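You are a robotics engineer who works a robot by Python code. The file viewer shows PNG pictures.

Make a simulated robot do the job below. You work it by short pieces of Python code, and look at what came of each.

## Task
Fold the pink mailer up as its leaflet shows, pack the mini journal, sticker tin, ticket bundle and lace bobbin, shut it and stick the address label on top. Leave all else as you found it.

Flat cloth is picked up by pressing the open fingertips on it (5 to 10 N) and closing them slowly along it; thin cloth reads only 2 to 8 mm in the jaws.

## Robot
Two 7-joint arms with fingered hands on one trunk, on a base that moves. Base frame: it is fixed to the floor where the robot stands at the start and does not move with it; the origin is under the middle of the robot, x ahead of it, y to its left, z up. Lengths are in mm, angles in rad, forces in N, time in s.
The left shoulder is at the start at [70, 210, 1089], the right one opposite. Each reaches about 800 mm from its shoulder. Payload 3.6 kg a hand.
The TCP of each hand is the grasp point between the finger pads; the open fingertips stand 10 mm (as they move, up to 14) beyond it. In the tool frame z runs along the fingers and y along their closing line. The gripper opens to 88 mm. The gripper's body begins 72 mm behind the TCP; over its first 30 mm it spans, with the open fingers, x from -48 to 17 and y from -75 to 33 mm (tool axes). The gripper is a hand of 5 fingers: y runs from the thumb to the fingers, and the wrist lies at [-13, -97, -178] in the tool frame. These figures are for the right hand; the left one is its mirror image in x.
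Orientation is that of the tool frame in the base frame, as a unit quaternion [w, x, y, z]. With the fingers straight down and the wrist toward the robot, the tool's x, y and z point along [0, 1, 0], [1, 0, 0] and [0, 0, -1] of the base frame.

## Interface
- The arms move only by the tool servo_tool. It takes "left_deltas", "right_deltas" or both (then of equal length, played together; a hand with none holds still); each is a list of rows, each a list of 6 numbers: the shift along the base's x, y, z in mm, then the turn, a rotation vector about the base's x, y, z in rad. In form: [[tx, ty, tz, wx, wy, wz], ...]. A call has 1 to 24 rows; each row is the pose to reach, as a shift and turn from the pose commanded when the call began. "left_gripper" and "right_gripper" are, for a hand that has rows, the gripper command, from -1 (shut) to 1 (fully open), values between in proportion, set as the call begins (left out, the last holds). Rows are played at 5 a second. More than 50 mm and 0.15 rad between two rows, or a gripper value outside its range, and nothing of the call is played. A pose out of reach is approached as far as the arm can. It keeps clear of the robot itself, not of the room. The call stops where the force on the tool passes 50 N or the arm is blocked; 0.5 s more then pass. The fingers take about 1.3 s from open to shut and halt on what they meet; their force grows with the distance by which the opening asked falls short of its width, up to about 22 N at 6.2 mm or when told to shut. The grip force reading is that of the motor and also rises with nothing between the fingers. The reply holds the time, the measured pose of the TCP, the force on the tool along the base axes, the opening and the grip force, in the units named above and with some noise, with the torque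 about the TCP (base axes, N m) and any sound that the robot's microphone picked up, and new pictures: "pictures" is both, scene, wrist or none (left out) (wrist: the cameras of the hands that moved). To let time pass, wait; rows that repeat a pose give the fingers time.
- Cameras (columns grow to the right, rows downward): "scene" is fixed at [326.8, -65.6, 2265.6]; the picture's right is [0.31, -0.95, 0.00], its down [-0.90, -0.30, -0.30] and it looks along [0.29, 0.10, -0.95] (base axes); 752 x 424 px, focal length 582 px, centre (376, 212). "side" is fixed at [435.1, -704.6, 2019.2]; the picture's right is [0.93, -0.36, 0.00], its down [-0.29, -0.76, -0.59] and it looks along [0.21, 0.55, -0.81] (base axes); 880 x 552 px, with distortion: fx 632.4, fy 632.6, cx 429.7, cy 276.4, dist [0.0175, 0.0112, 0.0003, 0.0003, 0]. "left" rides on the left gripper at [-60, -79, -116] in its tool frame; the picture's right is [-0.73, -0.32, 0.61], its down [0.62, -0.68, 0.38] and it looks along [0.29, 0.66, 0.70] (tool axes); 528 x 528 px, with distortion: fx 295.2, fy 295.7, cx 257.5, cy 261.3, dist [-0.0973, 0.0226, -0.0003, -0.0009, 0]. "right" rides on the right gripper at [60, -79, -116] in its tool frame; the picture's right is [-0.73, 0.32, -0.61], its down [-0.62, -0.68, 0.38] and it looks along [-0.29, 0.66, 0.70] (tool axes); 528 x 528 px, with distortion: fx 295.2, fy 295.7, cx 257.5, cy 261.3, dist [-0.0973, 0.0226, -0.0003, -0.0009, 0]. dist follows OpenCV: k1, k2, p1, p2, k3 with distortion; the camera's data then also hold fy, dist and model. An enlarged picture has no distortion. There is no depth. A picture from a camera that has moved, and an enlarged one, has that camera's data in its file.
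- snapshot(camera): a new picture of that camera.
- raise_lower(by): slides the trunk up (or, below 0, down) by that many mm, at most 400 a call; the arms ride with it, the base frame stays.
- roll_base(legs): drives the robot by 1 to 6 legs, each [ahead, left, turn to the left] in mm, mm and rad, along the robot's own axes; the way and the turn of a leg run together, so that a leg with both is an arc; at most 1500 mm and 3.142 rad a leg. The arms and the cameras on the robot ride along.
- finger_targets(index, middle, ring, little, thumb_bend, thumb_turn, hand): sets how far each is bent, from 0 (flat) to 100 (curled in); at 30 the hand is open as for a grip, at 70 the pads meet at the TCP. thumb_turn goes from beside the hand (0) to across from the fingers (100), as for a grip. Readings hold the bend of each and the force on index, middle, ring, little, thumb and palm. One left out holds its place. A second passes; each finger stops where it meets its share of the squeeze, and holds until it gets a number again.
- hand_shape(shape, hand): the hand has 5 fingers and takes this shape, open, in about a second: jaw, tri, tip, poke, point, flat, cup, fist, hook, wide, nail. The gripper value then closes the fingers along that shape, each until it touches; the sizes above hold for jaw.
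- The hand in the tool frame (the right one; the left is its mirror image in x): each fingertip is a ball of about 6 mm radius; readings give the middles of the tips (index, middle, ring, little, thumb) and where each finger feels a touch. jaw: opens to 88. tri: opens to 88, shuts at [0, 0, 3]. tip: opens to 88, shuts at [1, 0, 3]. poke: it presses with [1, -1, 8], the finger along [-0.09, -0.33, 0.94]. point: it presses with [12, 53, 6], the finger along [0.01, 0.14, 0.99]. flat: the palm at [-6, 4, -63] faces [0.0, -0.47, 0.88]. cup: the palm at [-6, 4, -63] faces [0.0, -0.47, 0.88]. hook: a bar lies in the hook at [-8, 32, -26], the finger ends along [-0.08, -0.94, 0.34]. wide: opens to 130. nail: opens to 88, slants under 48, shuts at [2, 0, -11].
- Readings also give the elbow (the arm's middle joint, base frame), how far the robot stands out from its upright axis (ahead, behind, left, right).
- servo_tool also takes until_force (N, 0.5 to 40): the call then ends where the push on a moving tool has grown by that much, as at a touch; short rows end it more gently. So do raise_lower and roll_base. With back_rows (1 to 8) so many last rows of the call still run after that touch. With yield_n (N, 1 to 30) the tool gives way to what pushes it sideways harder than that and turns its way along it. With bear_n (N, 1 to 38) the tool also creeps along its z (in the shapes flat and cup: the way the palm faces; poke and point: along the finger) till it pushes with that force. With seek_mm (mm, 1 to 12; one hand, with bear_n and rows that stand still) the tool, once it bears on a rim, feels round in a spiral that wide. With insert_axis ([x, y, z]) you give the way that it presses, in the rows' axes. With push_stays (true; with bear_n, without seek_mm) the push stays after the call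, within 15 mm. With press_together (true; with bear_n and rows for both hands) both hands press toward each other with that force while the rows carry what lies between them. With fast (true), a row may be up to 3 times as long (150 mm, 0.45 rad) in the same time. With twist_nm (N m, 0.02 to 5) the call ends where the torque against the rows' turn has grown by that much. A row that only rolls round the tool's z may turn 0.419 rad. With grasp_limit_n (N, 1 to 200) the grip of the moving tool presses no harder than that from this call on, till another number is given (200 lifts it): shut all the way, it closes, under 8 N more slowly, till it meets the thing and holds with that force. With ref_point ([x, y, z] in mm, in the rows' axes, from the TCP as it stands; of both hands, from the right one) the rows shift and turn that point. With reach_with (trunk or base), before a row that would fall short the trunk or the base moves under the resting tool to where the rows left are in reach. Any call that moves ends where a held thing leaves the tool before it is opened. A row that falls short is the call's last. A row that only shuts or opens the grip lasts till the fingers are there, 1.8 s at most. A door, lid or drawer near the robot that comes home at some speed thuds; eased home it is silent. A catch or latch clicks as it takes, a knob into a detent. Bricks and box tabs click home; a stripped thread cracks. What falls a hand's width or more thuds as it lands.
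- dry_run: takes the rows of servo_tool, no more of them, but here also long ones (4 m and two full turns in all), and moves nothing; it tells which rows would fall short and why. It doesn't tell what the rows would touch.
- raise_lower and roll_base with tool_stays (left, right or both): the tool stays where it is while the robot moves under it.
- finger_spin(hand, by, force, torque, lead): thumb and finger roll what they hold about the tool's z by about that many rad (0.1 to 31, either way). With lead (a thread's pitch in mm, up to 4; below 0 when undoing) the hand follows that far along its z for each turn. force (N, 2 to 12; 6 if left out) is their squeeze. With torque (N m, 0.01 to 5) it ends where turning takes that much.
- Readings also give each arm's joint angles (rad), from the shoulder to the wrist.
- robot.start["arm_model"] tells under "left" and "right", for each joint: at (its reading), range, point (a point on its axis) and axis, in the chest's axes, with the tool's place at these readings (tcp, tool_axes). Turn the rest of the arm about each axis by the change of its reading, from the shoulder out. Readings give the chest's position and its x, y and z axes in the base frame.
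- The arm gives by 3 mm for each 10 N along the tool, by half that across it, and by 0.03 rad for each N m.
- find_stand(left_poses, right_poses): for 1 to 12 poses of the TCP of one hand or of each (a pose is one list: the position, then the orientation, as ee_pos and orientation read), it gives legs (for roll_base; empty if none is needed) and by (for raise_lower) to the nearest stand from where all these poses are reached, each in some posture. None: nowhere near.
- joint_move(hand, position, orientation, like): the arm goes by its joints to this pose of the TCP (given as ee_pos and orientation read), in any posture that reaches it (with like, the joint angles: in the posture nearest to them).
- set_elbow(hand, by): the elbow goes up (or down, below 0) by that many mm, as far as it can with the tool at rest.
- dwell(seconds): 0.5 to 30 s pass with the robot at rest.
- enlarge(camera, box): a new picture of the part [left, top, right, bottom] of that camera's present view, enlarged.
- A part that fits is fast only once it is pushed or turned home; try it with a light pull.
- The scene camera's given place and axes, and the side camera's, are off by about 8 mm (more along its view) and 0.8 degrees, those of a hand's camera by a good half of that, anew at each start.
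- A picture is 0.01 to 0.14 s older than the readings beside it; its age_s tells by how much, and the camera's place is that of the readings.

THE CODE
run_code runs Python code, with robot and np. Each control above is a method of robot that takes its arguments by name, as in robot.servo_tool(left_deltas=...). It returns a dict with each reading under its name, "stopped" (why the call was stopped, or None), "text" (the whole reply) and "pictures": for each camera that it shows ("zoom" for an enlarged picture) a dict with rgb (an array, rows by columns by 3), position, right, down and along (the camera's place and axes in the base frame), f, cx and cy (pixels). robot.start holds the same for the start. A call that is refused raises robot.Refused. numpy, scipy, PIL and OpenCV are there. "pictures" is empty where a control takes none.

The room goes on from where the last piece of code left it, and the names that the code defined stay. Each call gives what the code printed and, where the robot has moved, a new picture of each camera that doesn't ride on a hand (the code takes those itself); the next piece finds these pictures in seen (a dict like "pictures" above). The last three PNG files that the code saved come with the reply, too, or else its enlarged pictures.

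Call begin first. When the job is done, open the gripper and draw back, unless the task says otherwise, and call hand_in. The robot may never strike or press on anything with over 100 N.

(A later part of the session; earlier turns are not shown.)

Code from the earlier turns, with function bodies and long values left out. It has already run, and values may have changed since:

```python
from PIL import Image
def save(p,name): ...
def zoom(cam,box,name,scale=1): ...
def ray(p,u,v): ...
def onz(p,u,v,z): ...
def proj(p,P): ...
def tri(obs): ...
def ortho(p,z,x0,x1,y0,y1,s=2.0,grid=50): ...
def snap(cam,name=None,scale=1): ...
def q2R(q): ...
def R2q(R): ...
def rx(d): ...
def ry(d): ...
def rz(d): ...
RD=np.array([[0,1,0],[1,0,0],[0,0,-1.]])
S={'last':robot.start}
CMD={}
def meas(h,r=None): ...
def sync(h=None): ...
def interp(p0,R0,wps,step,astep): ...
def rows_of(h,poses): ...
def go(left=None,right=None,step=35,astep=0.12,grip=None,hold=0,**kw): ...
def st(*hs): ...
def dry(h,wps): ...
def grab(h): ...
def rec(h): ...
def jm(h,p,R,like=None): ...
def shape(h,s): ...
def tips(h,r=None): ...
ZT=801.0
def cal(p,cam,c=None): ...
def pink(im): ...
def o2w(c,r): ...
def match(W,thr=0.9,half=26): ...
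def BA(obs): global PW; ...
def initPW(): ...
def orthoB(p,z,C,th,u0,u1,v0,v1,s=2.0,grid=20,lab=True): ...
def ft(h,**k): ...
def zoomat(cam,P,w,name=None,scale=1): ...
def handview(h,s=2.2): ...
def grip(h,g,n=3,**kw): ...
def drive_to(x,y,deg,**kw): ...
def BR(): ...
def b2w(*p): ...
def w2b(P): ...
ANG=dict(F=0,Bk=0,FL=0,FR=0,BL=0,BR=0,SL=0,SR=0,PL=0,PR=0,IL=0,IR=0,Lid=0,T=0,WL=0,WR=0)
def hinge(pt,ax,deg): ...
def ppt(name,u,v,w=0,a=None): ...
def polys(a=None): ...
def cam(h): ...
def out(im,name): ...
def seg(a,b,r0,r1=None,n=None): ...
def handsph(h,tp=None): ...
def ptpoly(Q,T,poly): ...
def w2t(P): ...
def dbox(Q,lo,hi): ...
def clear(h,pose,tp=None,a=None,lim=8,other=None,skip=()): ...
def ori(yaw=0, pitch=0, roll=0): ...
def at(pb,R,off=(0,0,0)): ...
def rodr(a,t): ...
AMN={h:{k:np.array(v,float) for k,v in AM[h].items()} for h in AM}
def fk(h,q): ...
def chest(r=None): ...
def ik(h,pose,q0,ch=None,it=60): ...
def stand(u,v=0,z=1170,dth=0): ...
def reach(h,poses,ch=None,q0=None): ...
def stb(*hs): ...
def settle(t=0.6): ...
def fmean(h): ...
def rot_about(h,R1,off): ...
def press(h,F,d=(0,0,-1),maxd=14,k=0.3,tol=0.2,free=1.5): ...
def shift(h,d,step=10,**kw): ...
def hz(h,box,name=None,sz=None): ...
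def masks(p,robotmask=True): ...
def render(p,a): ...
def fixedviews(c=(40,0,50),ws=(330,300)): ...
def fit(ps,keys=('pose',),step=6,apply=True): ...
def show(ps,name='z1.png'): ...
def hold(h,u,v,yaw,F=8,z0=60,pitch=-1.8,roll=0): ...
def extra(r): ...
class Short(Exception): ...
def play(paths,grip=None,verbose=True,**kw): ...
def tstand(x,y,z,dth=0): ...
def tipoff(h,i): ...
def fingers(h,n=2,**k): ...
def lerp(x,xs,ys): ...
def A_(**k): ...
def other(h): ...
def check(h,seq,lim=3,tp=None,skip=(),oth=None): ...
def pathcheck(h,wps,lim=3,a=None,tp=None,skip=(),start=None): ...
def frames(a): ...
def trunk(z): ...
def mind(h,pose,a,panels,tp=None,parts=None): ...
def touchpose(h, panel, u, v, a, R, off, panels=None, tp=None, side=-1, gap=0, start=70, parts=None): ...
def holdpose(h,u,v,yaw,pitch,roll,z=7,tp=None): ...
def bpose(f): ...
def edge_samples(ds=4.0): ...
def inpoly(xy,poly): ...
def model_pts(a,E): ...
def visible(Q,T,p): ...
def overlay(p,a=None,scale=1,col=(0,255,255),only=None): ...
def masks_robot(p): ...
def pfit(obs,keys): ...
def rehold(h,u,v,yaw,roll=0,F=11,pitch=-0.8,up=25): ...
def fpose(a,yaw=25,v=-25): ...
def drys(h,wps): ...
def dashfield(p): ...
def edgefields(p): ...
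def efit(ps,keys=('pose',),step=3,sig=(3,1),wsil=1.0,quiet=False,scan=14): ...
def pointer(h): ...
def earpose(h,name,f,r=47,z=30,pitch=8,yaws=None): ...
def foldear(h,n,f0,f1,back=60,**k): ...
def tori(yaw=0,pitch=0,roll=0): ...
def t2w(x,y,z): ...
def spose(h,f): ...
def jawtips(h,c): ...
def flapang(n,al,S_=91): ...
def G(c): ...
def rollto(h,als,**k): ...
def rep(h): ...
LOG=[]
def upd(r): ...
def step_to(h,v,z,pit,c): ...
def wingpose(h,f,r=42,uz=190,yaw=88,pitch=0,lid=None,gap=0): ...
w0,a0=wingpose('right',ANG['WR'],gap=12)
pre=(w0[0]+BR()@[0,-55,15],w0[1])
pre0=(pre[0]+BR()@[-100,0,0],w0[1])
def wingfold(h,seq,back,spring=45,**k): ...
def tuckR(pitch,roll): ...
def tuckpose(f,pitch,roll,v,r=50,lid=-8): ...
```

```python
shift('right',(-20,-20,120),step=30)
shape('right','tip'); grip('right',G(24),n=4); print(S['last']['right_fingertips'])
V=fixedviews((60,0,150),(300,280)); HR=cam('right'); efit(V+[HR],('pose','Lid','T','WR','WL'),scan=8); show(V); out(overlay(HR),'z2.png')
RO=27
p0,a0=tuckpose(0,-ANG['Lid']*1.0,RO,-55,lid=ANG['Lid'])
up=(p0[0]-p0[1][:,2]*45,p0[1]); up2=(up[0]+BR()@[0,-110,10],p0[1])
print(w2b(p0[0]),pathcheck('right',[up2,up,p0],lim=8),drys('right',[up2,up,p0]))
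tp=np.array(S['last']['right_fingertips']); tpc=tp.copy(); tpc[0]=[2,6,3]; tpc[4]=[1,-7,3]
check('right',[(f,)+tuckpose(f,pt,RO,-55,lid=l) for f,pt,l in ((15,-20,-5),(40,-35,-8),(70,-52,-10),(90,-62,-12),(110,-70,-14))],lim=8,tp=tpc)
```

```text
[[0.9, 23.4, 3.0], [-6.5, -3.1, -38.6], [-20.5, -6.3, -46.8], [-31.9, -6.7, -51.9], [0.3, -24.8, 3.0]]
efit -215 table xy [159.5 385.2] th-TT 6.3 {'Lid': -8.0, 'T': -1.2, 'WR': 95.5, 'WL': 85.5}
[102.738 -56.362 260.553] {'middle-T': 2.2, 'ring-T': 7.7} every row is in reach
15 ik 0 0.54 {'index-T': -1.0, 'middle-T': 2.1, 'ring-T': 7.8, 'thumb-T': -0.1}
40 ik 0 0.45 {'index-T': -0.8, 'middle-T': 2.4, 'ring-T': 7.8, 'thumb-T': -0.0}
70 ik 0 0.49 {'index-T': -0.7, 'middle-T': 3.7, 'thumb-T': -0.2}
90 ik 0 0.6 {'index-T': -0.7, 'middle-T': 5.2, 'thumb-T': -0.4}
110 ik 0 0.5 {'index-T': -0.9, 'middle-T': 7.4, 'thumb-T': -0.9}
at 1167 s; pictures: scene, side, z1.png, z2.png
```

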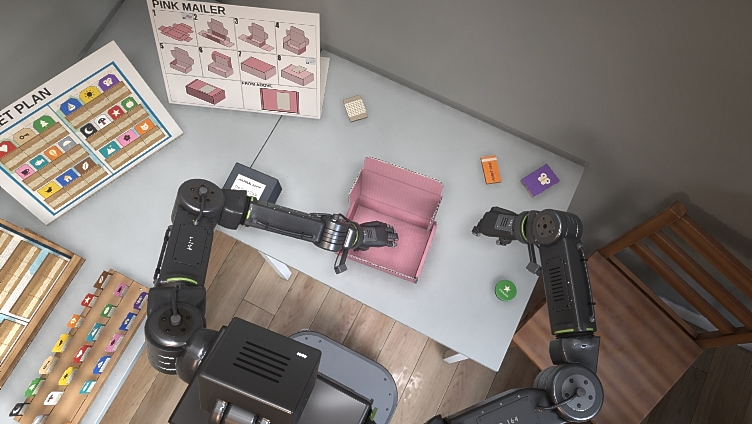

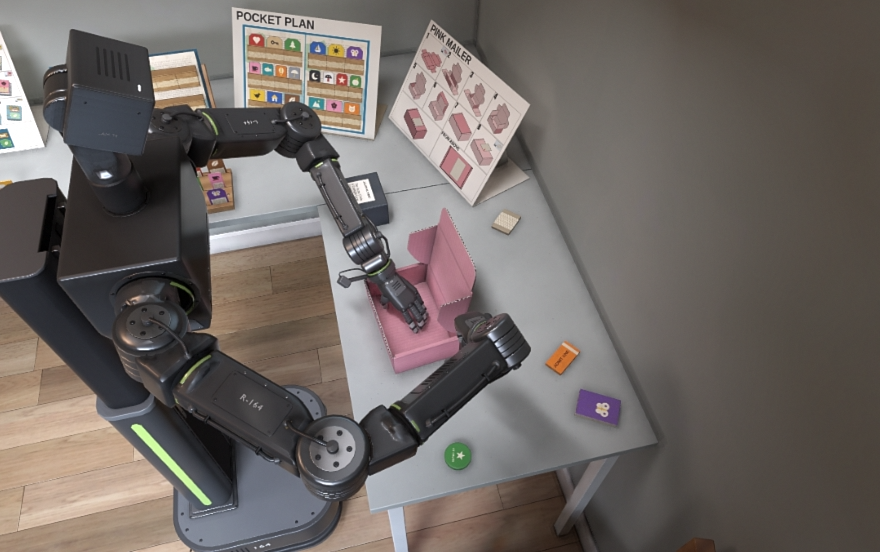

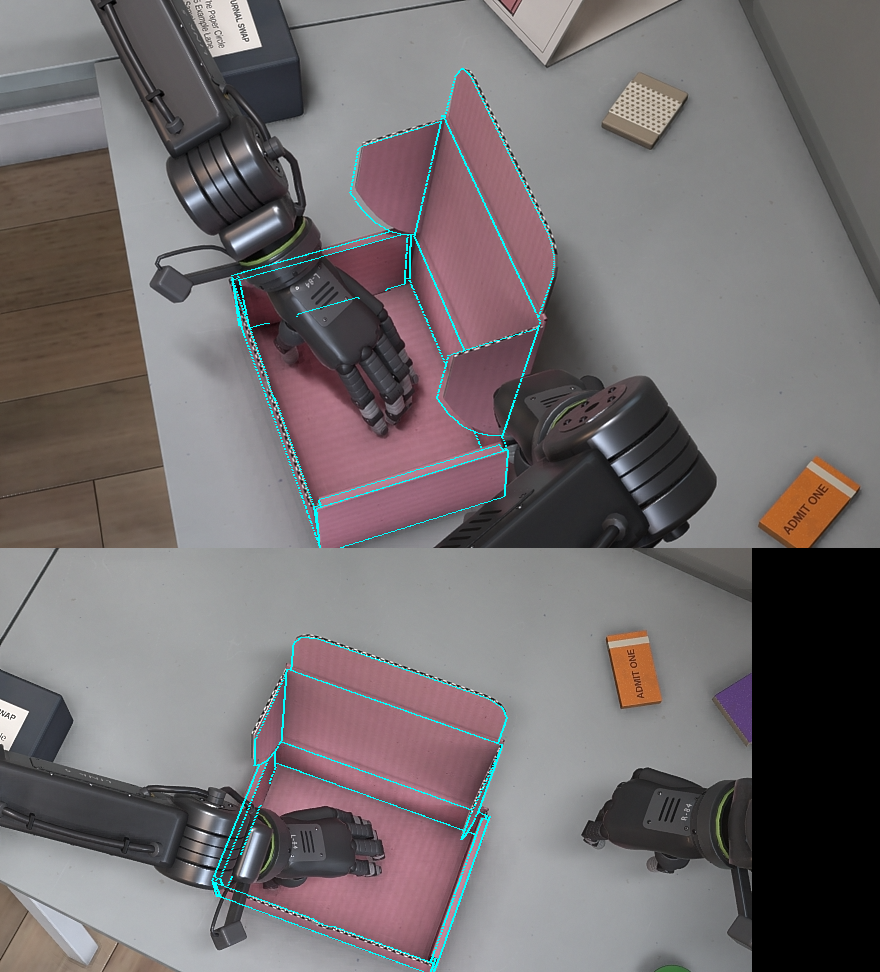

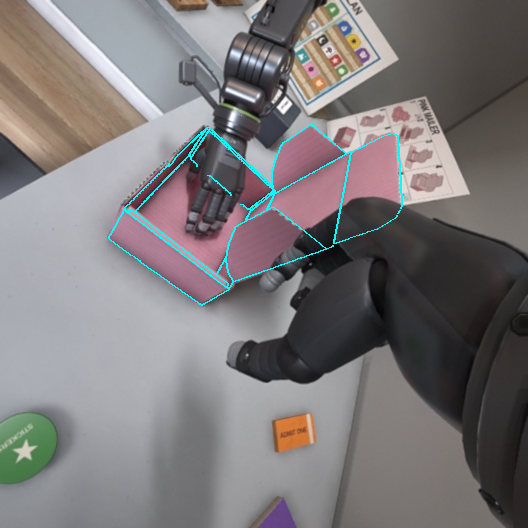

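```python
RO=23; TV=-55; TR=52
p0,a0=tuckpose(-1,4,RO,TV,r=TR,lid=-8)
up=(p0[0]-p0[1][:,2]*45,p0[1]); up2=(up[0]+BR()@[0,-110,10],p0[1])
go(right=[up2,up]); go(right=p0,step=10); stb('right')
grip('right',-1,n=5,grasp_limit_n=14); rep('right')
seq=[(6,-12,-6),(14,-24,-5),(25,-32,-6),(38,-39,-7)]
go(right=[tuckpose(f,pt,RO,TV,r=TR,lid=l)[0] for f,pt,l in seq],step=6,astep=0.07); settle(); stb(); rep('right')
ANG.update(T=38,Lid=-7)
V=fixedviews((60,0,150),(300,280)); HR=cam('right'); efit(V+[HR],('Lid','T'),scan=14); show(V); out(overlay(HR),'z2.png')
```

```text
>> heard: click, click
r t1175 tcp [101.9 -54.3 262.8] err [-1.9  1.9  0.3] 0.3° F [ 0.4 -0.3 -0.1] ff [0.0, 0.0, 0.1, 0.1, 0.0, 0.1] idx [125.1 -52.4 258.7] mid [101.1 -75.2 296. ] thb [ 77.  -52.8 261.9]
r t1178 tcp [101.8 -54.5 262.9] err [-2.   1.7  0.4] 0.3° F [-0.1 -0.1  0.1] ff [14.4, 0.0, 0.0, 0.0, 14.7, 0.1] idx [105.4 -52.7 259.3] mid [101.8 -79.1 304.1] thb [ 97.  -53.4 260. ]
    gap 0.0 grip 14.2
l t1181 tcp [-21.1  20.2  10.8] err [-1.8 -0.1  6.2] 0.4° F [ 1.7  0.6 11.3] ff [0.0, 5.0, 0.1, 0.0, 6.4, 0.0] idx [ -0.9 -25.1  10. ] mid [ 12.2 -19.3   9.3] thb [-45.1  60.8   8.3]
r t1181 tcp [ 61.9 -55.2 261.1] err [-2.5  0.9  5. ] 0.2° F [-1.5 -1.2  6.8] ff [19.5, 0.0, 0.0, 0.1, 18.6, 0.1] idx [ 67.6 -52.7 261.5] mid [ 33.8 -81.  292.7] thb [ 60.5 -53.7 257.6]
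r t1181 tcp [ 61.9 -55.2 261.1] err [-2.5  0.9  5. ] 0.2° F [-1.5 -1.2  6.8] ff [19.5, 0.0, 0.0, 0.1, 18.6, 0.1] idx [ 67.6 -52.7 261.5] mid [ 33.8 -81.  292.7] thb [ 60.5 -53.7 257.6]
    gap 0.0 grip 13.6
efit 57 table xy [159.5 385.2] th-TT 6.3 {'Lid': -3.0, 'T': 23.5}
at 1182 s; pictures: scene, side, z1.png, z2.png
```

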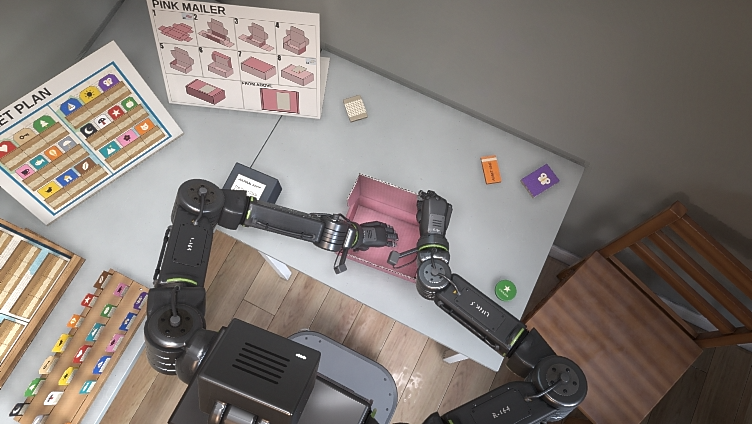

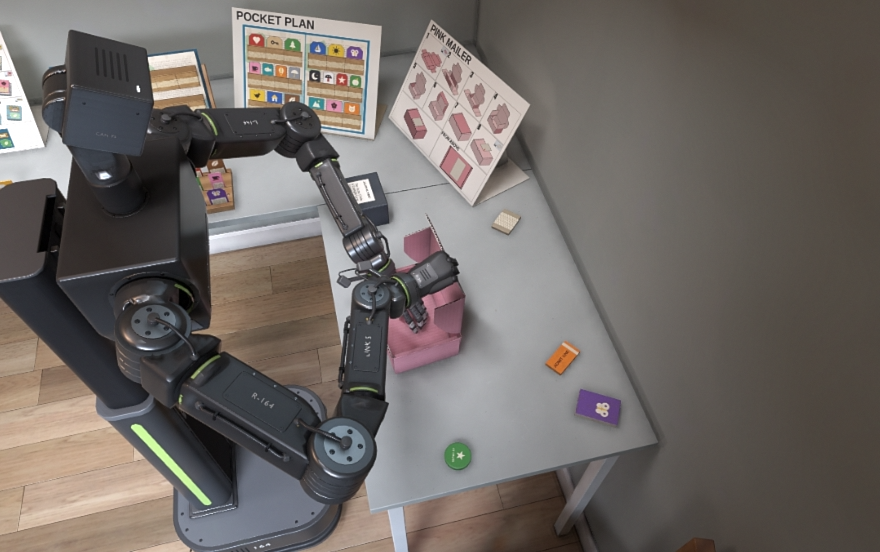

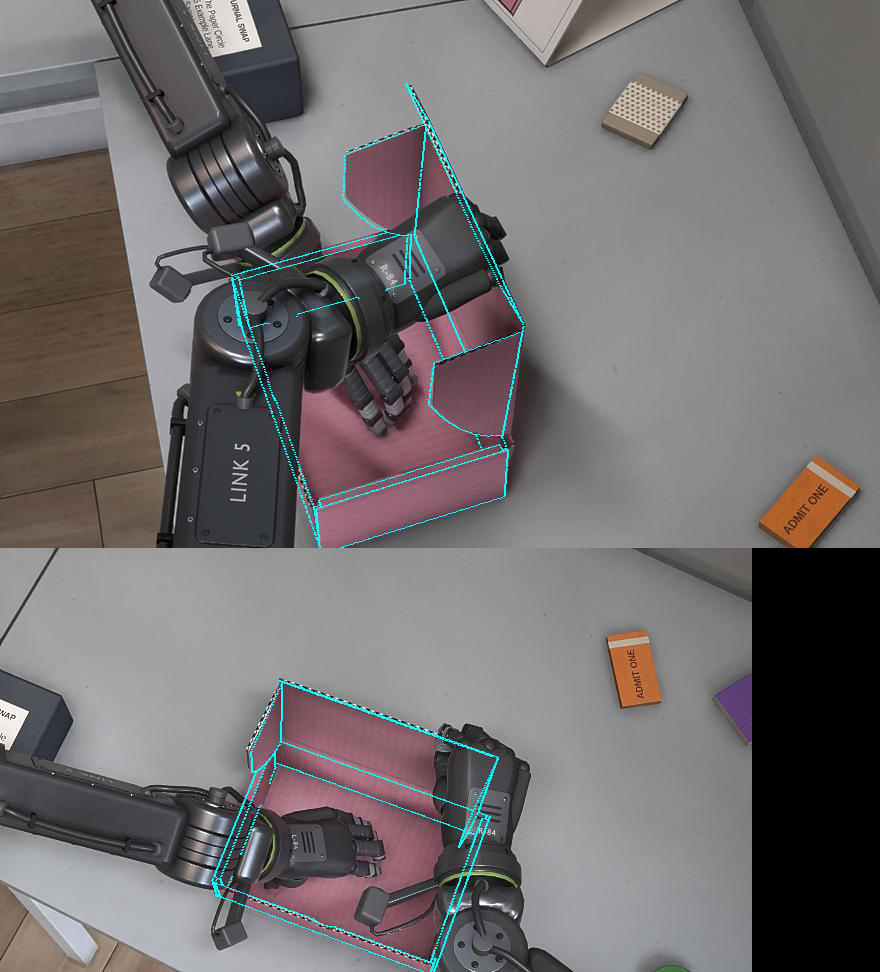

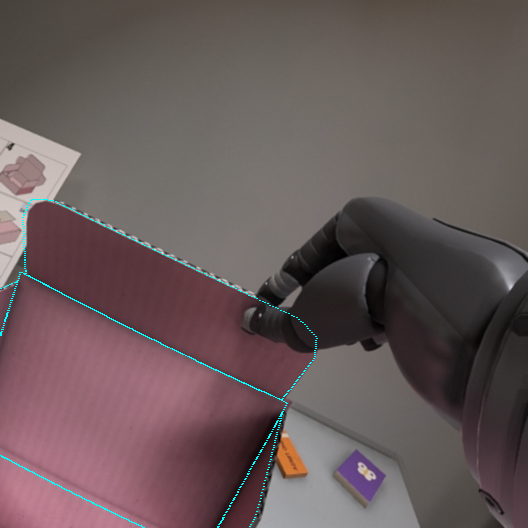

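```python
print([l[:160] for t in LOG[-12:] for l in t.split('\n') if 'heard' in l])
seq=[(48,-45,-8),(60,-52,-9),(72,-58,-10),(80,-62,-11)]
d=drys('right',[tuckpose(f,pt,RO,TV,r=TR,lid=l)[0] for f,pt,l in seq+[(110,-72,-15)]]); print(d)
go(right=[tuckpose(f,pt,RO,TV,r=TR,lid=l)[0] for f,pt,l in seq],step=5,astep=0.07); settle(); stb(); rep('right')
ANG.update(T=75,Lid=-9)
V=fixedviews((60,0,150),(300,280)); HR=cam('right'); efit(V+[HR],('Lid','T'),scan=14); show(V); out(overlay(HR),'z2.png')
```

```text
['heard: click, click']
every row is in reach
l t1187 tcp [-21.4  20.2  10.7] err [-2.1 -0.2  6.1] 0.5° F [ 1.9  0.3 11.3] ff [0.1, 4.5, 0.1, 0.0, 6.8, 0.1] idx [ -1.3 -25.1   9.8] mid [ 11.8 -19.4   9.1] thb [-45.3  60.9   8.3]
r t1187 tcp [ 48.4 -53.7 231.5] err [-2.7  2.4  3.5] 0.3° F [-1.   0.3  5.1] ff [16.9, 0.1, 0.0, 0.0, 12.9, 0.0] idx [ 53.4 -51.2 234.1] mid [  8.9 -79.4 250.5] thb [ 48.5 -55.2 227.1]
r t1187 tcp [ 48.4 -53.7 231.5] err [-2.7  2.4  3.5] 0.3° F [-1.   0.3  5.1] ff [16.9, 0.1, 0.0, 0.0, 12.9, 0.0] idx [ 53.4 -51.2 234.1] mid [  8.9 -79.4 250.5] thb [ 48.5 -55.2 227.1]
    gap 0.0 grip 14.0
efit -213 table xy [159.5 385.2] th-TT 6.3 {'Lid': -11.0, 'T': 73.8}
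at 1187 s; pictures: scene, side, z1.png, z2.png
```

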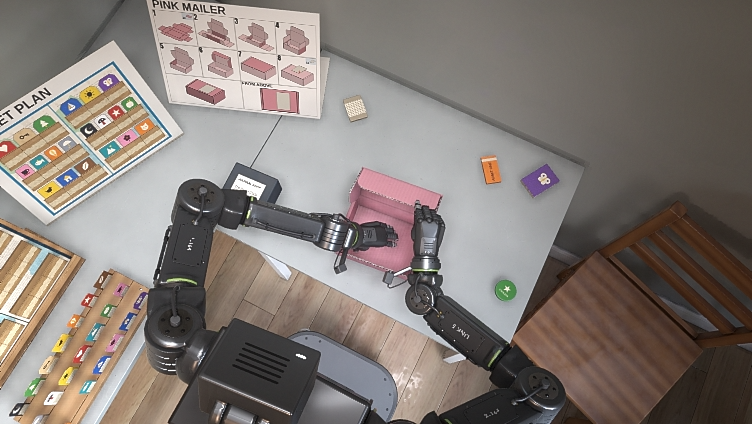

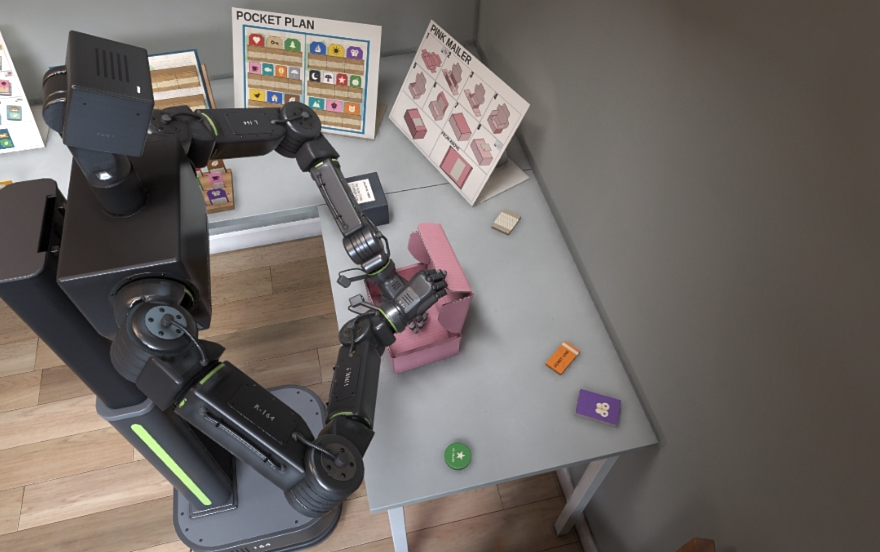

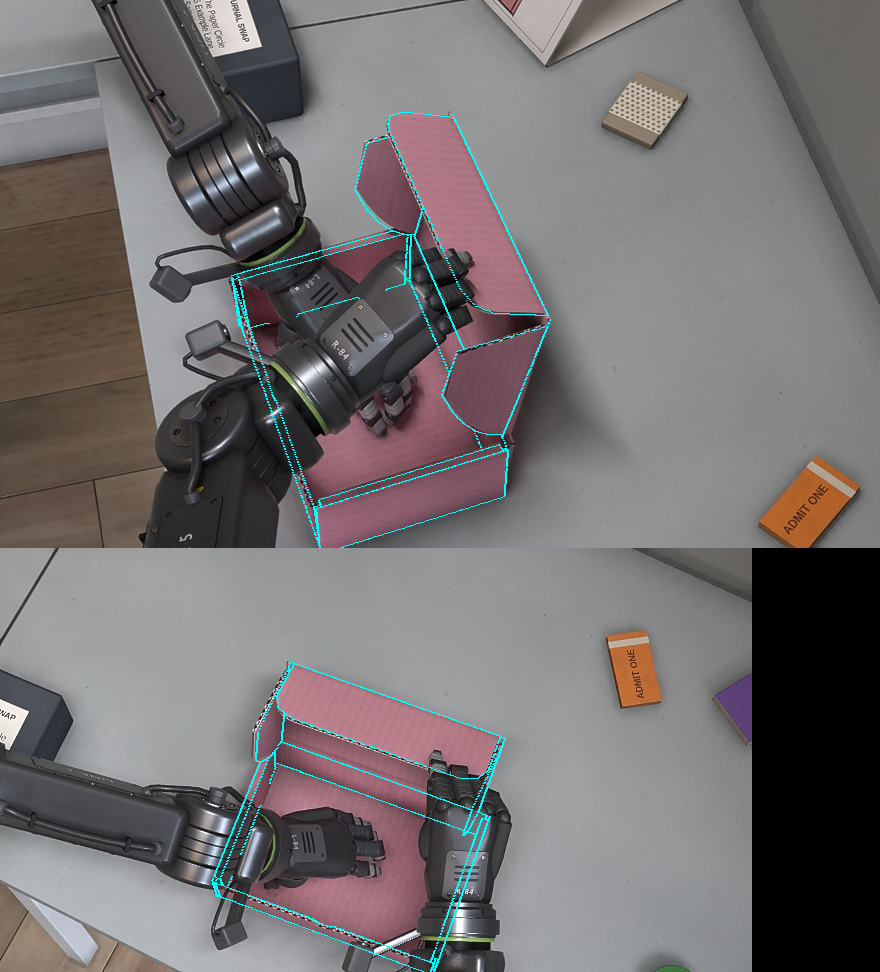

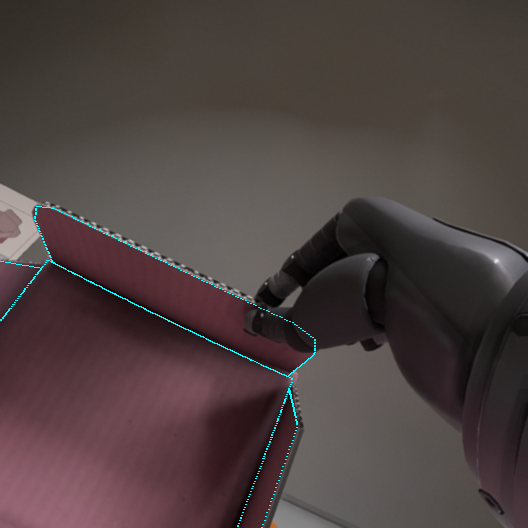

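```python
seq=[(90,-66,-12),(102,-70,-14),(113,-72,-15)]
wp=[tuckpose(f,pt,RO,TV,r=TR,lid=l)[0] for f,pt,l in seq]
print(clear('right',wp[-1],a=A_(T=110,Lid=-15),other=other('right'),lim=12))
go(right=wp,step=5,astep=0.07); settle(); stb()
ANG.update(T=107,Lid=-15)
V=fixedviews((60,0,150),(300,280)); HR=cam('right'); efit(V+[HR],('Lid','T'),scan=12); o1=overlay(V[0])
seq=[(102,-70,-13),(90,-67,-11),(77,-64,-10)]
go(right=[tuckpose(f,pt,RO,TV,r=TR,lid=l)[0] for f,pt,l in seq],step=5,astep=0.07); settle(); stb('right')
grip('right',G(27),n=5,grasp_limit_n=200); rep('right')
p,R=CMD['right']; go(right=(p-R[:,2]*40,R),step=10); settle()
ANG.update(T=72,Lid=-9)
V=fixedviews((60,0,150),(300,280)); HR=cam('right'); efit(V+[HR],('Lid','T','WL','WR','pose'),scan=14); out(np.vstack([o1,overlay(V[0])]),'z1.png'); out(overlay(HR),'z2.png')
```

```text
{'index-T': -5.3, 'thumb-T': -1.0}
l t1192 tcp [-21.6  20.   10.5] err [-2.3 -0.4  5.9] 0.5° F [ 1.2  0.3 11. ] ff [0.1, 4.2, 0.0, 0.1, 7.0, 0.1] idx [ -1.5 -25.3   9.6] mid [ 11.9 -18.7   9.2] thb [-45.8  61.1   9.4]
r t1192 tcp [ 54.9 -54.4 202.1] err [-2.1  1.8  2.7] 0.5° F [-0.6 -0.3  5.1] ff [18.5, 0.1, 0.0, 0.0, 13.7, 0.1] idx [ 59.3 -50.7 204.6] mid [ 12.6 -79.9 213.6] thb [ 55.4 -53.9 195.4]
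efit -232 table xy [159.5 385.2] th-TT 6.3 {'Lid': -16.2, 'T': 108.5}
r t1197 tcp [ 49.1 -54.6 230.8] err [-0.3  1.5  0.8] 0.3° F [-0.   0.6  0.2] ff [14.5, 0.0, 0.1, 0.0, 14.9, 0.1] idx [ 52.6 -52.6 232.4] mid [  8.9 -80.2 248.2] thb [ 48.4 -52.  224.6]
r t1200 tcp [ 49.1 -54.7 230.8] err [-0.3  1.4  0.8] 0.3° F [ 0.1  0.1 -0.1] ff [0.0, 0.0, 0.0, 0.1, 0.0, 0.0] idx [ 63.6 -53.7 253.5] mid [ 17.1 -77.  243.2] thb [ 38.6 -54.5 204.7]
    gap 41.9 grip 0.1
efit -256 table xy [162.2 385.3] th-TT 6.5 {'Lid': -9.0, 'T': 78.0, 'WL': 84.5, 'WR': 94.5}
at 1202 s; pictures: scene, side, z1.png, z2.png
```

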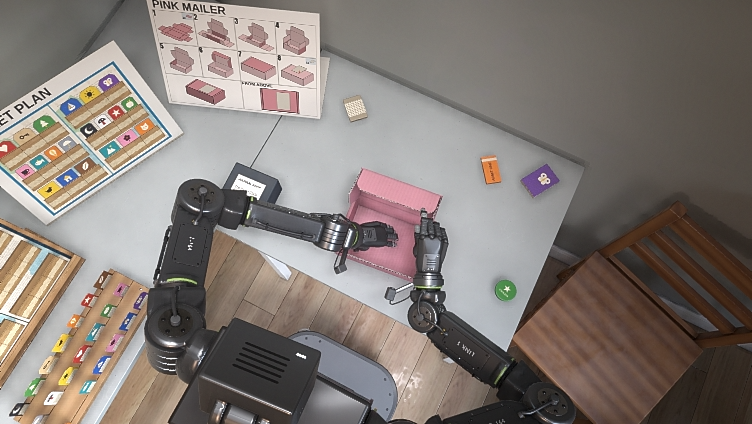

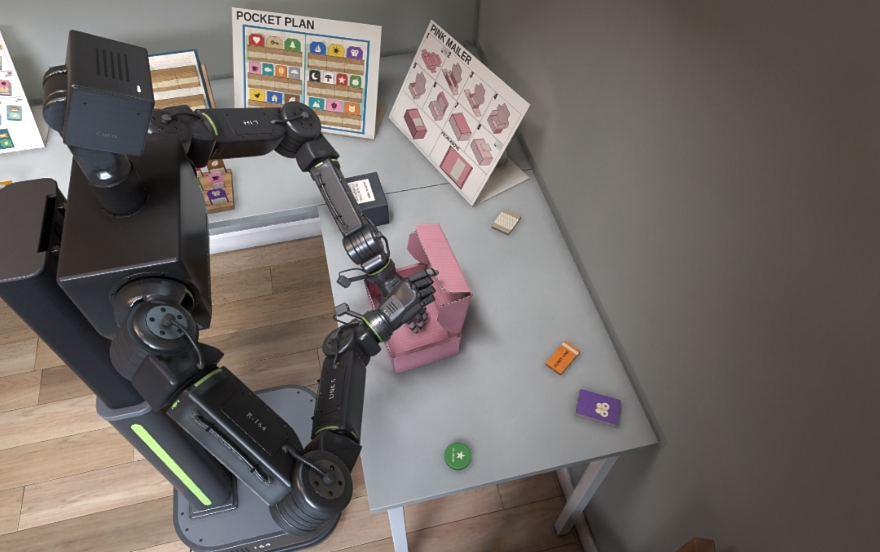

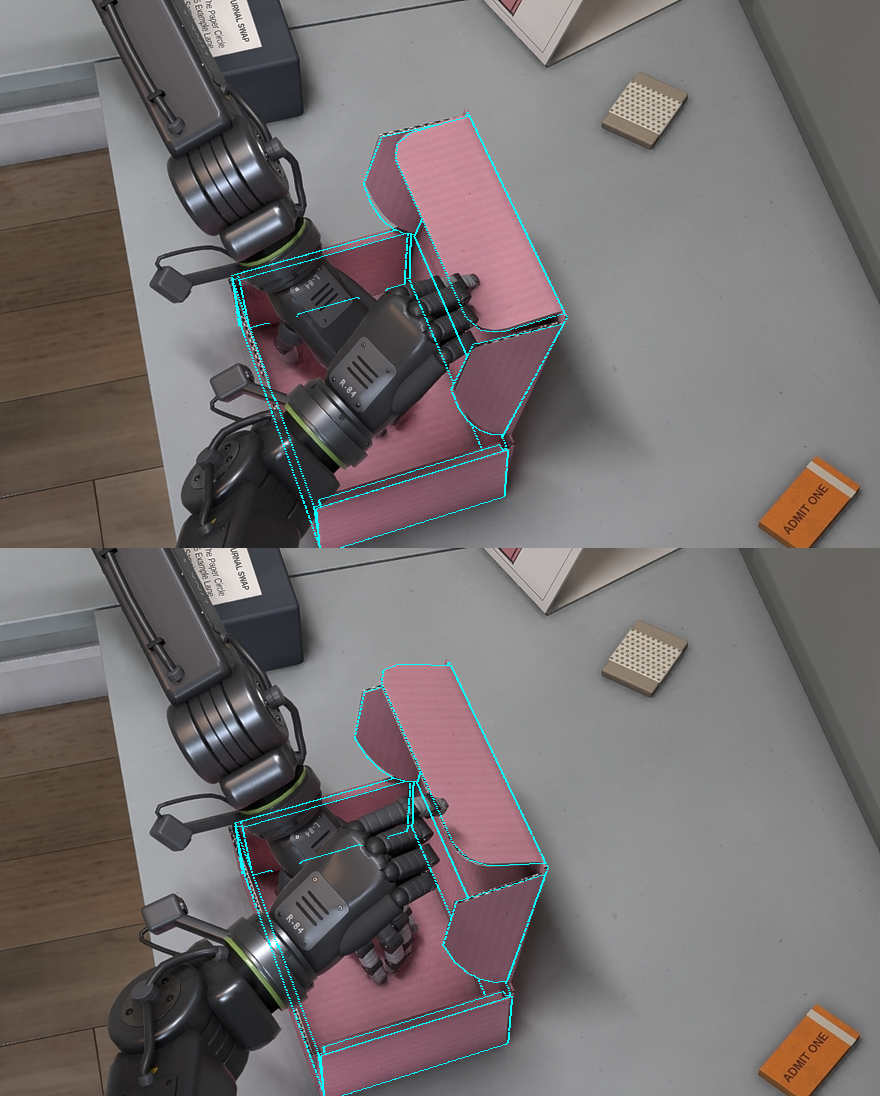

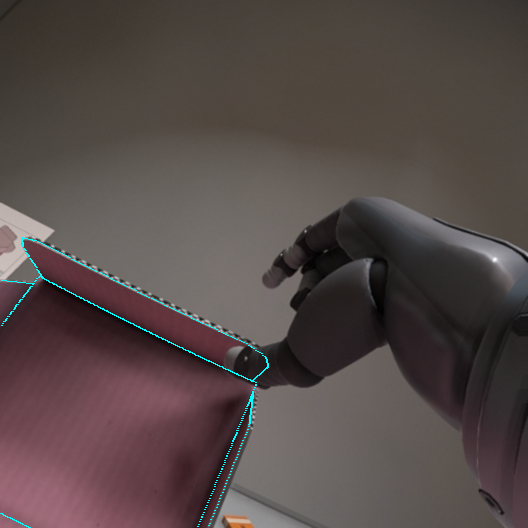

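```python
p,R=CMD['right']
wp=[(p+BR()@[-15,-70,25],R),(t2w(150,140,220),tori(25,-10,10)),(t2w(150,110,170),tori(15,0))]
print(pathcheck('right',wp,lim=10),drys('right',wp))
go(right=wp); print(S['last']['right_joint angles'])
shape('right','jaw')
print(pathcheck('left',[(CMD['left'][0]+[0,0,110],CMD['left'][1])],lim=8))
shift('left',(0,0,110),step=14); stb()
HL=cam('left'); HR=cam('right'); V=fixedviews((30,0,80),(300,280)); efit(V+[HL],('pose','Lid'),scan=5)
out(np.hstack([HL['rgb'],HR['rgb']]),'z1.png')
zoomat('side',b2w(0,100,30),130,'z2.png'); zoomat('scene',b2w(0,-100,30),125,'z3.png')
```

```text
{} every row is in reach
[1.71, 1.265, -2.105, 2.136, 0.826, -0.745, 0.955]
{'index-base': 2.2, 'index-table': 3.7, 'middle-base': 1.9, 'middle-table': 3.4, 'ring-base': 4.5, 'ring-table': 6.0, 'thumb-base': -0.2, 'thumb-table': 1.3}
l t1212 tcp [-23.7  20.5 115.8] err [-1.7 -0.1  1.2] 0.2° F [ 0.3 -0.3 -0.2] ff [0.1, 0.0, 0.0, 0.0, 0.0, 0.0] idx [ -3.6 -24.8 115. ] mid [  8.5 -18.9 114.7] thb [-49.1  64.  113.3]
r t1212 tcp [ -43.7 -271.5  169.9] err [-0.4  0.7 -0.1] 0.4° F [0.6 0.1 0. ] ff [0.1, 0.0, 0.0, 0.0, 0.0, 0.0] idx [   0.7 -260.   167.9] mid [   7.  -273.9  167.3] thb [ -94.1 -278.6  169.2]
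efit -35 table xy [160.4 385.1] th-TT 6.0 {'Lid': -9.5}
at 1212 s; pictures: scene, side, z1.png, z2.png, z3.png
```

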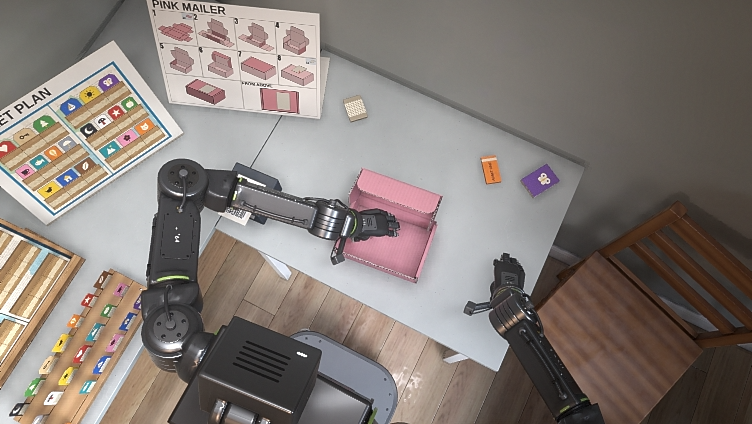

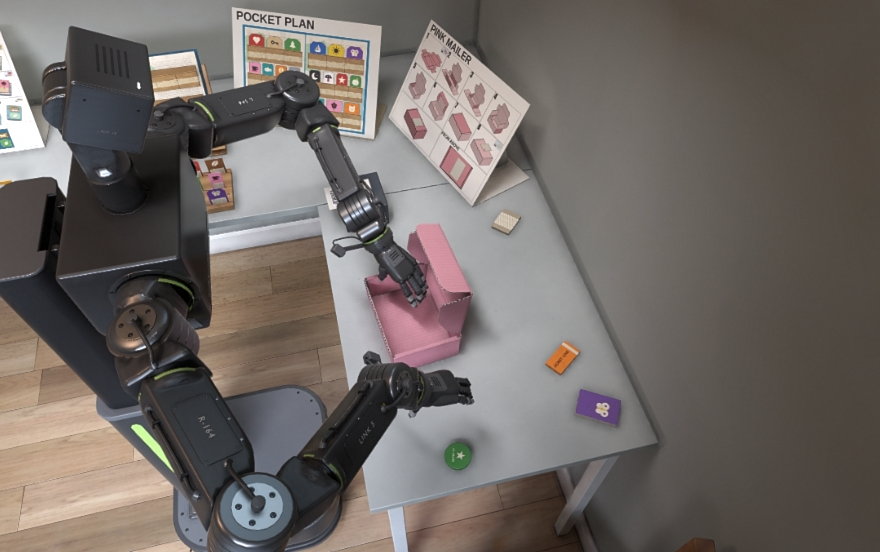

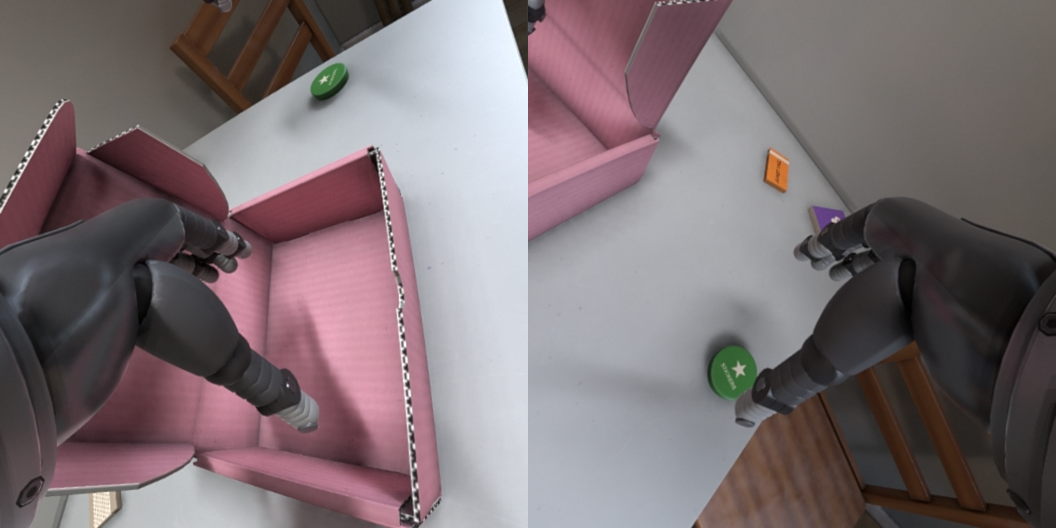

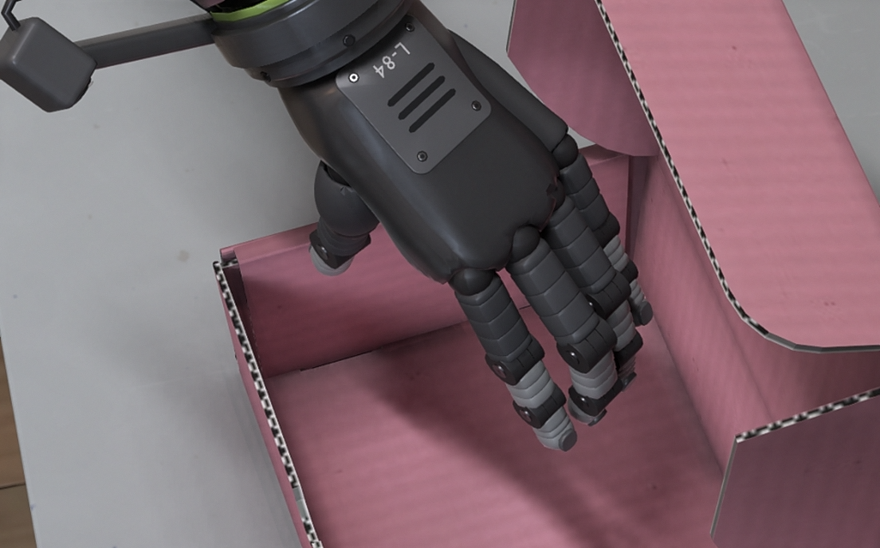

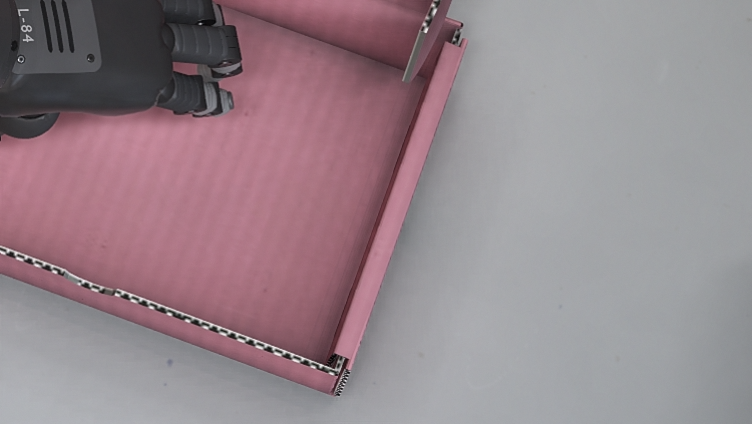

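```python
a=hz('left',[240,130,400,290]); 
shift('left',(-50,0,15),step=25); shift('left',(0,150,20),step=30)
b=zoomat('side',b2w(0,100,25),130)
out(np.hstack([np.array(Image.fromarray(a['rgb']).resize((548,548))),b['rgb']]),'z1.png')
IT0={'tin':t2w(185,63,10),'ticket':t2w(460,223,8),'journal':t2w(490,98,10),'bobbin':t2w(458,627,8)}
ZS={k:(zoomat('scene',P,125),zoomat('side',P,146)) for k,P in IT0.items()}
def crop(p,P,w=200):
    u,v=proj(p,P).astype(int); H,W=p['rgb'].shape[:2]; l=int(np.clip(u-w,0,W-2*w)); t=int(np.clip(v-w,0,H-2*w)); return p['rgb'][t:t+2*w,l:l+2*w],(l,t)
rows=[]
for i in (0,1):
    cs=[crop(ZS[k][i],IT0[k]) for k in IT0]; print([c[1] for c in cs]); rows.append(np.hstack([c[0] for c in cs]))
out(np.vstack(rows),'z2.png')
```

```text
[(180, 17), (181, 16), (176, 18), (179, 17)]
[(243, 80), (245, 80), (244, 78), (241, 78)]
at 1215 s; pictures: scene, side, z1.png, z2.png
```

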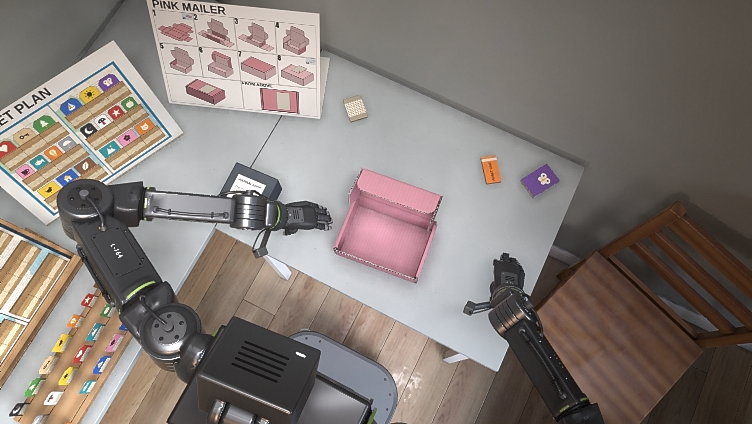

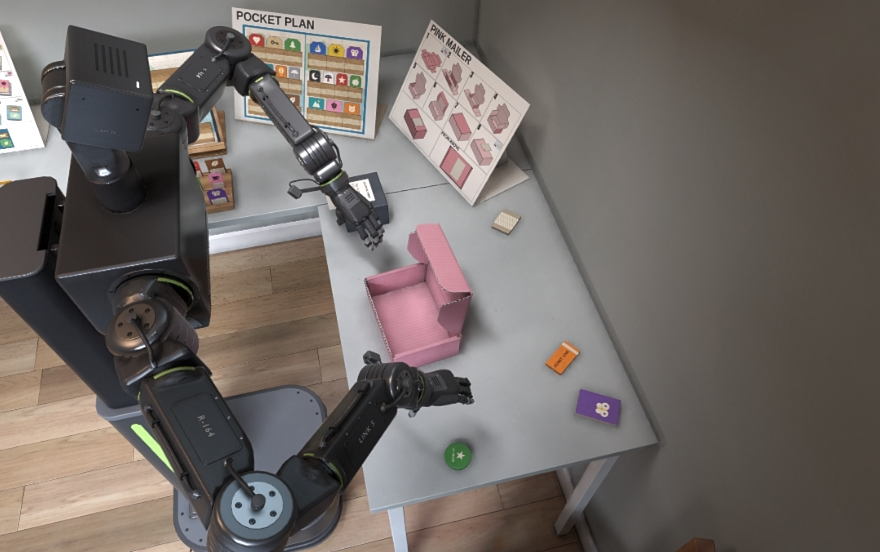

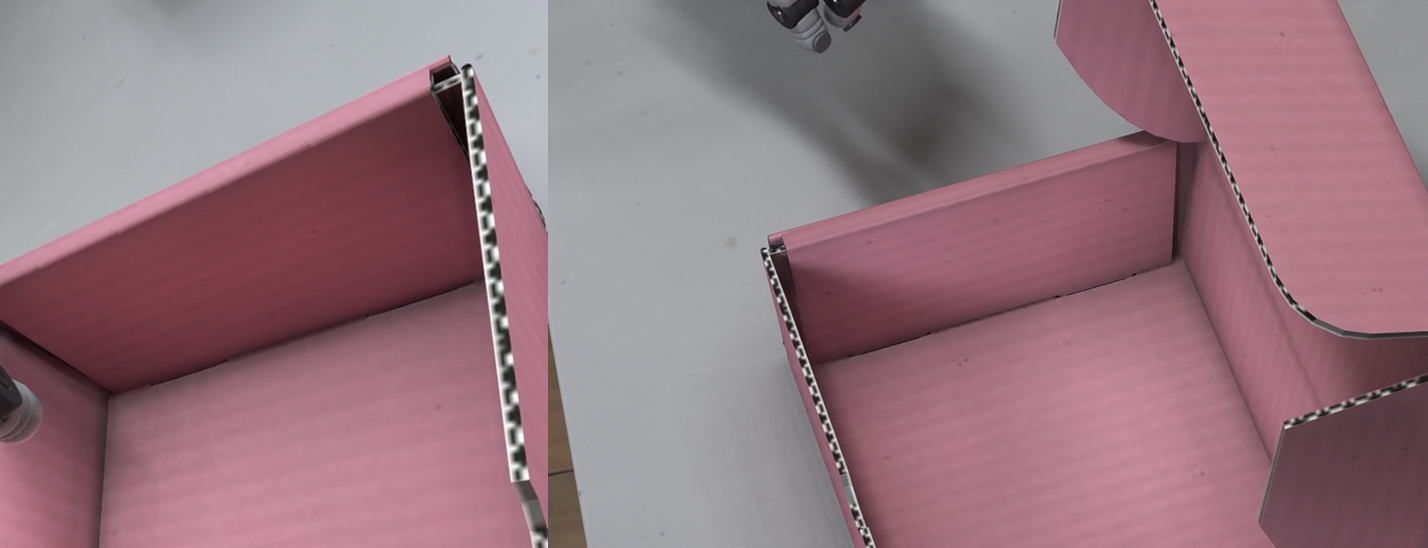

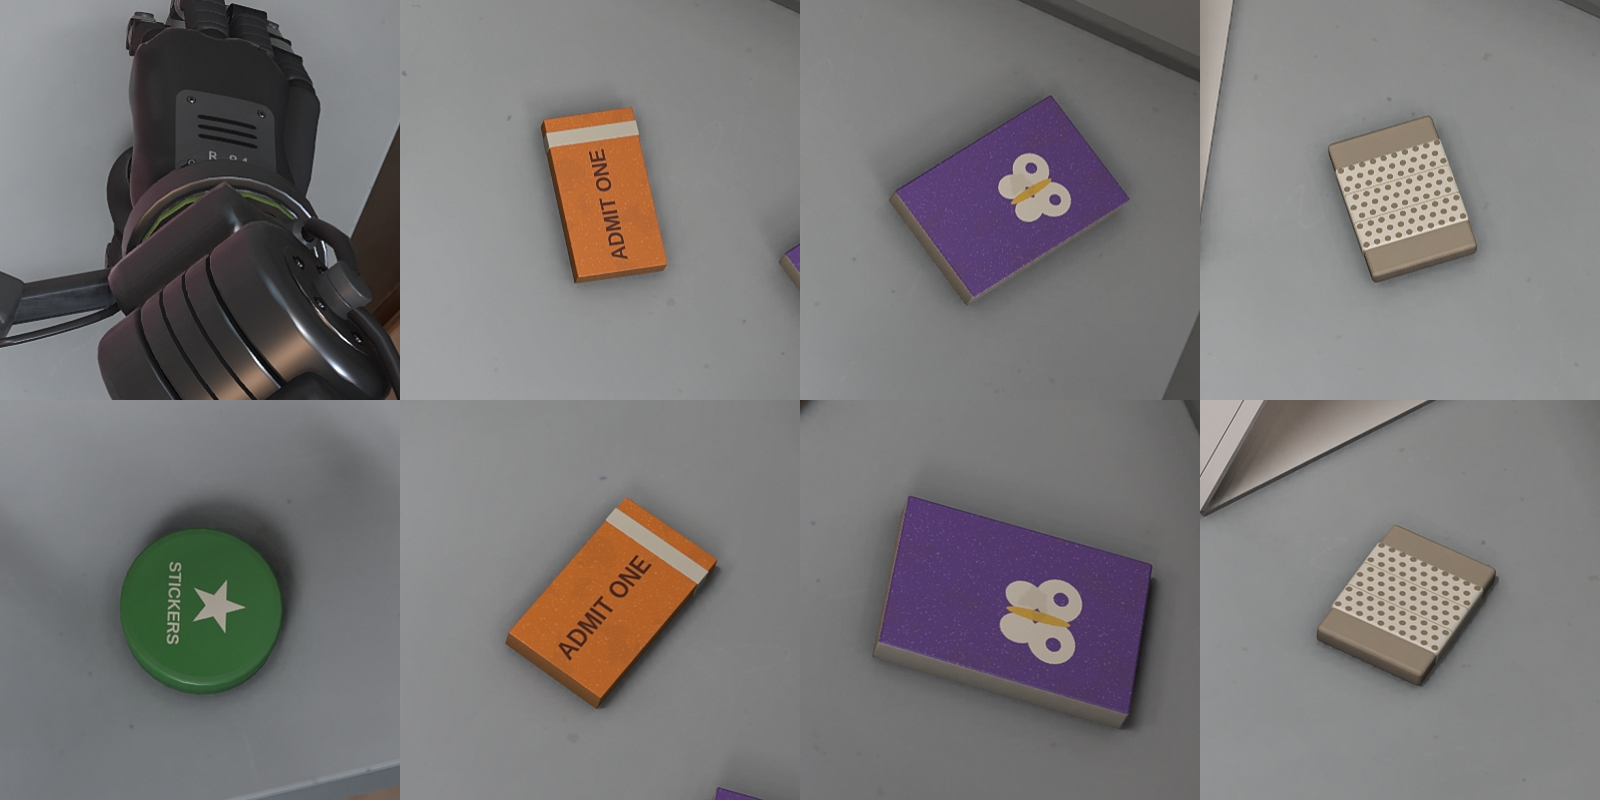

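```python
OFF={'tin':((180,17),(243,80),0),'ticket':((181,16),(245,80),400),'journal':((176,18),(244,78),800),'bobbin':((179,17),(241,78),1200)}
def px(k,i,x,y): o=OFF[k]; return (x-o[2]+o[i][0], y-400*i+o[i][1])
CN={'ticket':([(545,120),(632,107),(666,266),(578,279)],[(626,498),(717,560),(599,698),(508,635)],((599,698),(597,708))),
    'journal':([(1051,96),(1130,199),(974,296),(896,191)],[(1152,565),(1129,713),(879,642),(909,496)],((1129,713),(1123,729))),
    'bobbin':([(1329,146),(1432,115),(1477,246),(1373,279)],[(1393,524),(1497,569),(1422,675),(1316,627)],((1422,675),(1421,686)))}
ITEM={}
for k,(a,b,vv) in CN.items():
    Ps=[]
    for pa,pb in zip(a,b):
        P,e=tri([(ZS[k][0],*px(k,0,*pa)),(ZS[k][1],*px(k,1,*pb))]); Ps.append(w2t(P)); print(k,np.round(w2t(P),1),np.round(e,1))
    Ps=np.array(Ps); c=Ps.mean(0); e1=(Ps[0]+Ps[1]-Ps[2]-Ps[3])/2; e2=(Ps[0]+Ps[3]-Ps[1]-Ps[2])/2
    B0=onz(ZS[k][1],*px(k,1,*vv[1]),ZT); hs=np.arange(0,30,.25); hh=hs[np.argmin([np.linalg.norm(proj(ZS[k][1],B0+[0,0,x])-px(k,1,*vv[0])) for x in hs])]
    ITEM[k]=dict(c=c,L=np.linalg.norm(e1[:2]),W=np.linalg.norm(e2[:2]),ang=np.degrees(np.arctan2(e1[1],e1[0])),h=hh)
    print({n:np.round(v,1) for n,v in ITEM[k].items()})
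HR=cam('right')
z=hz('right',[160,320,260,420],'z1.png')
```

```text
ticket [483.3 260.4   9.7] [0.1 0.1]
ticket [506.6 228.4   9.4] [0.2 0.2]
ticket [445.1 185.3   8.9] [0.5 0.5]
ticket [422.5 217.2   7.5] [0.3 0.3]
{'c': array([464.4, 222.8,   8.9]), 'L': np.float64(74.9), 'W': np.float64(39.4), 'ang': np.float64(35.2), 'h': np.float64(7.2)}
journal [544.4  97.1  13.5] [0.4 0.4]
journal [515.   48.2  14. ] [0.4 0.4]
journal [442.7  91.9  12.9] [0. 0.]
journal [472.2 140.9  13.1] [0.2 0.2]
{'c': array([493.6,  94.5,  13.3]), 'L': np.float64(84.4), 'W': np.float64(57.2), 'ang': np.float64(-31.2), 'h': np.float64(12.0)}
bobbin [466.8 668.    9.9] [0.1 0.1]
bobbin [502.1 633.2  10.2] [0.2 0.2]
bobbin [453.8 585.2   8.7] [0.5 0.5]
bobbin [417.6 619.5   9.7] [0.7 0.7]
{'c': array([460.1, 626.5,   9.6]), 'L': np.float64(68.6), 'W': np.float64(49.7), 'ang': np.float64(44.7), 'h': np.float64(7.0)}
at 1215 s; pictures: z1.png
```

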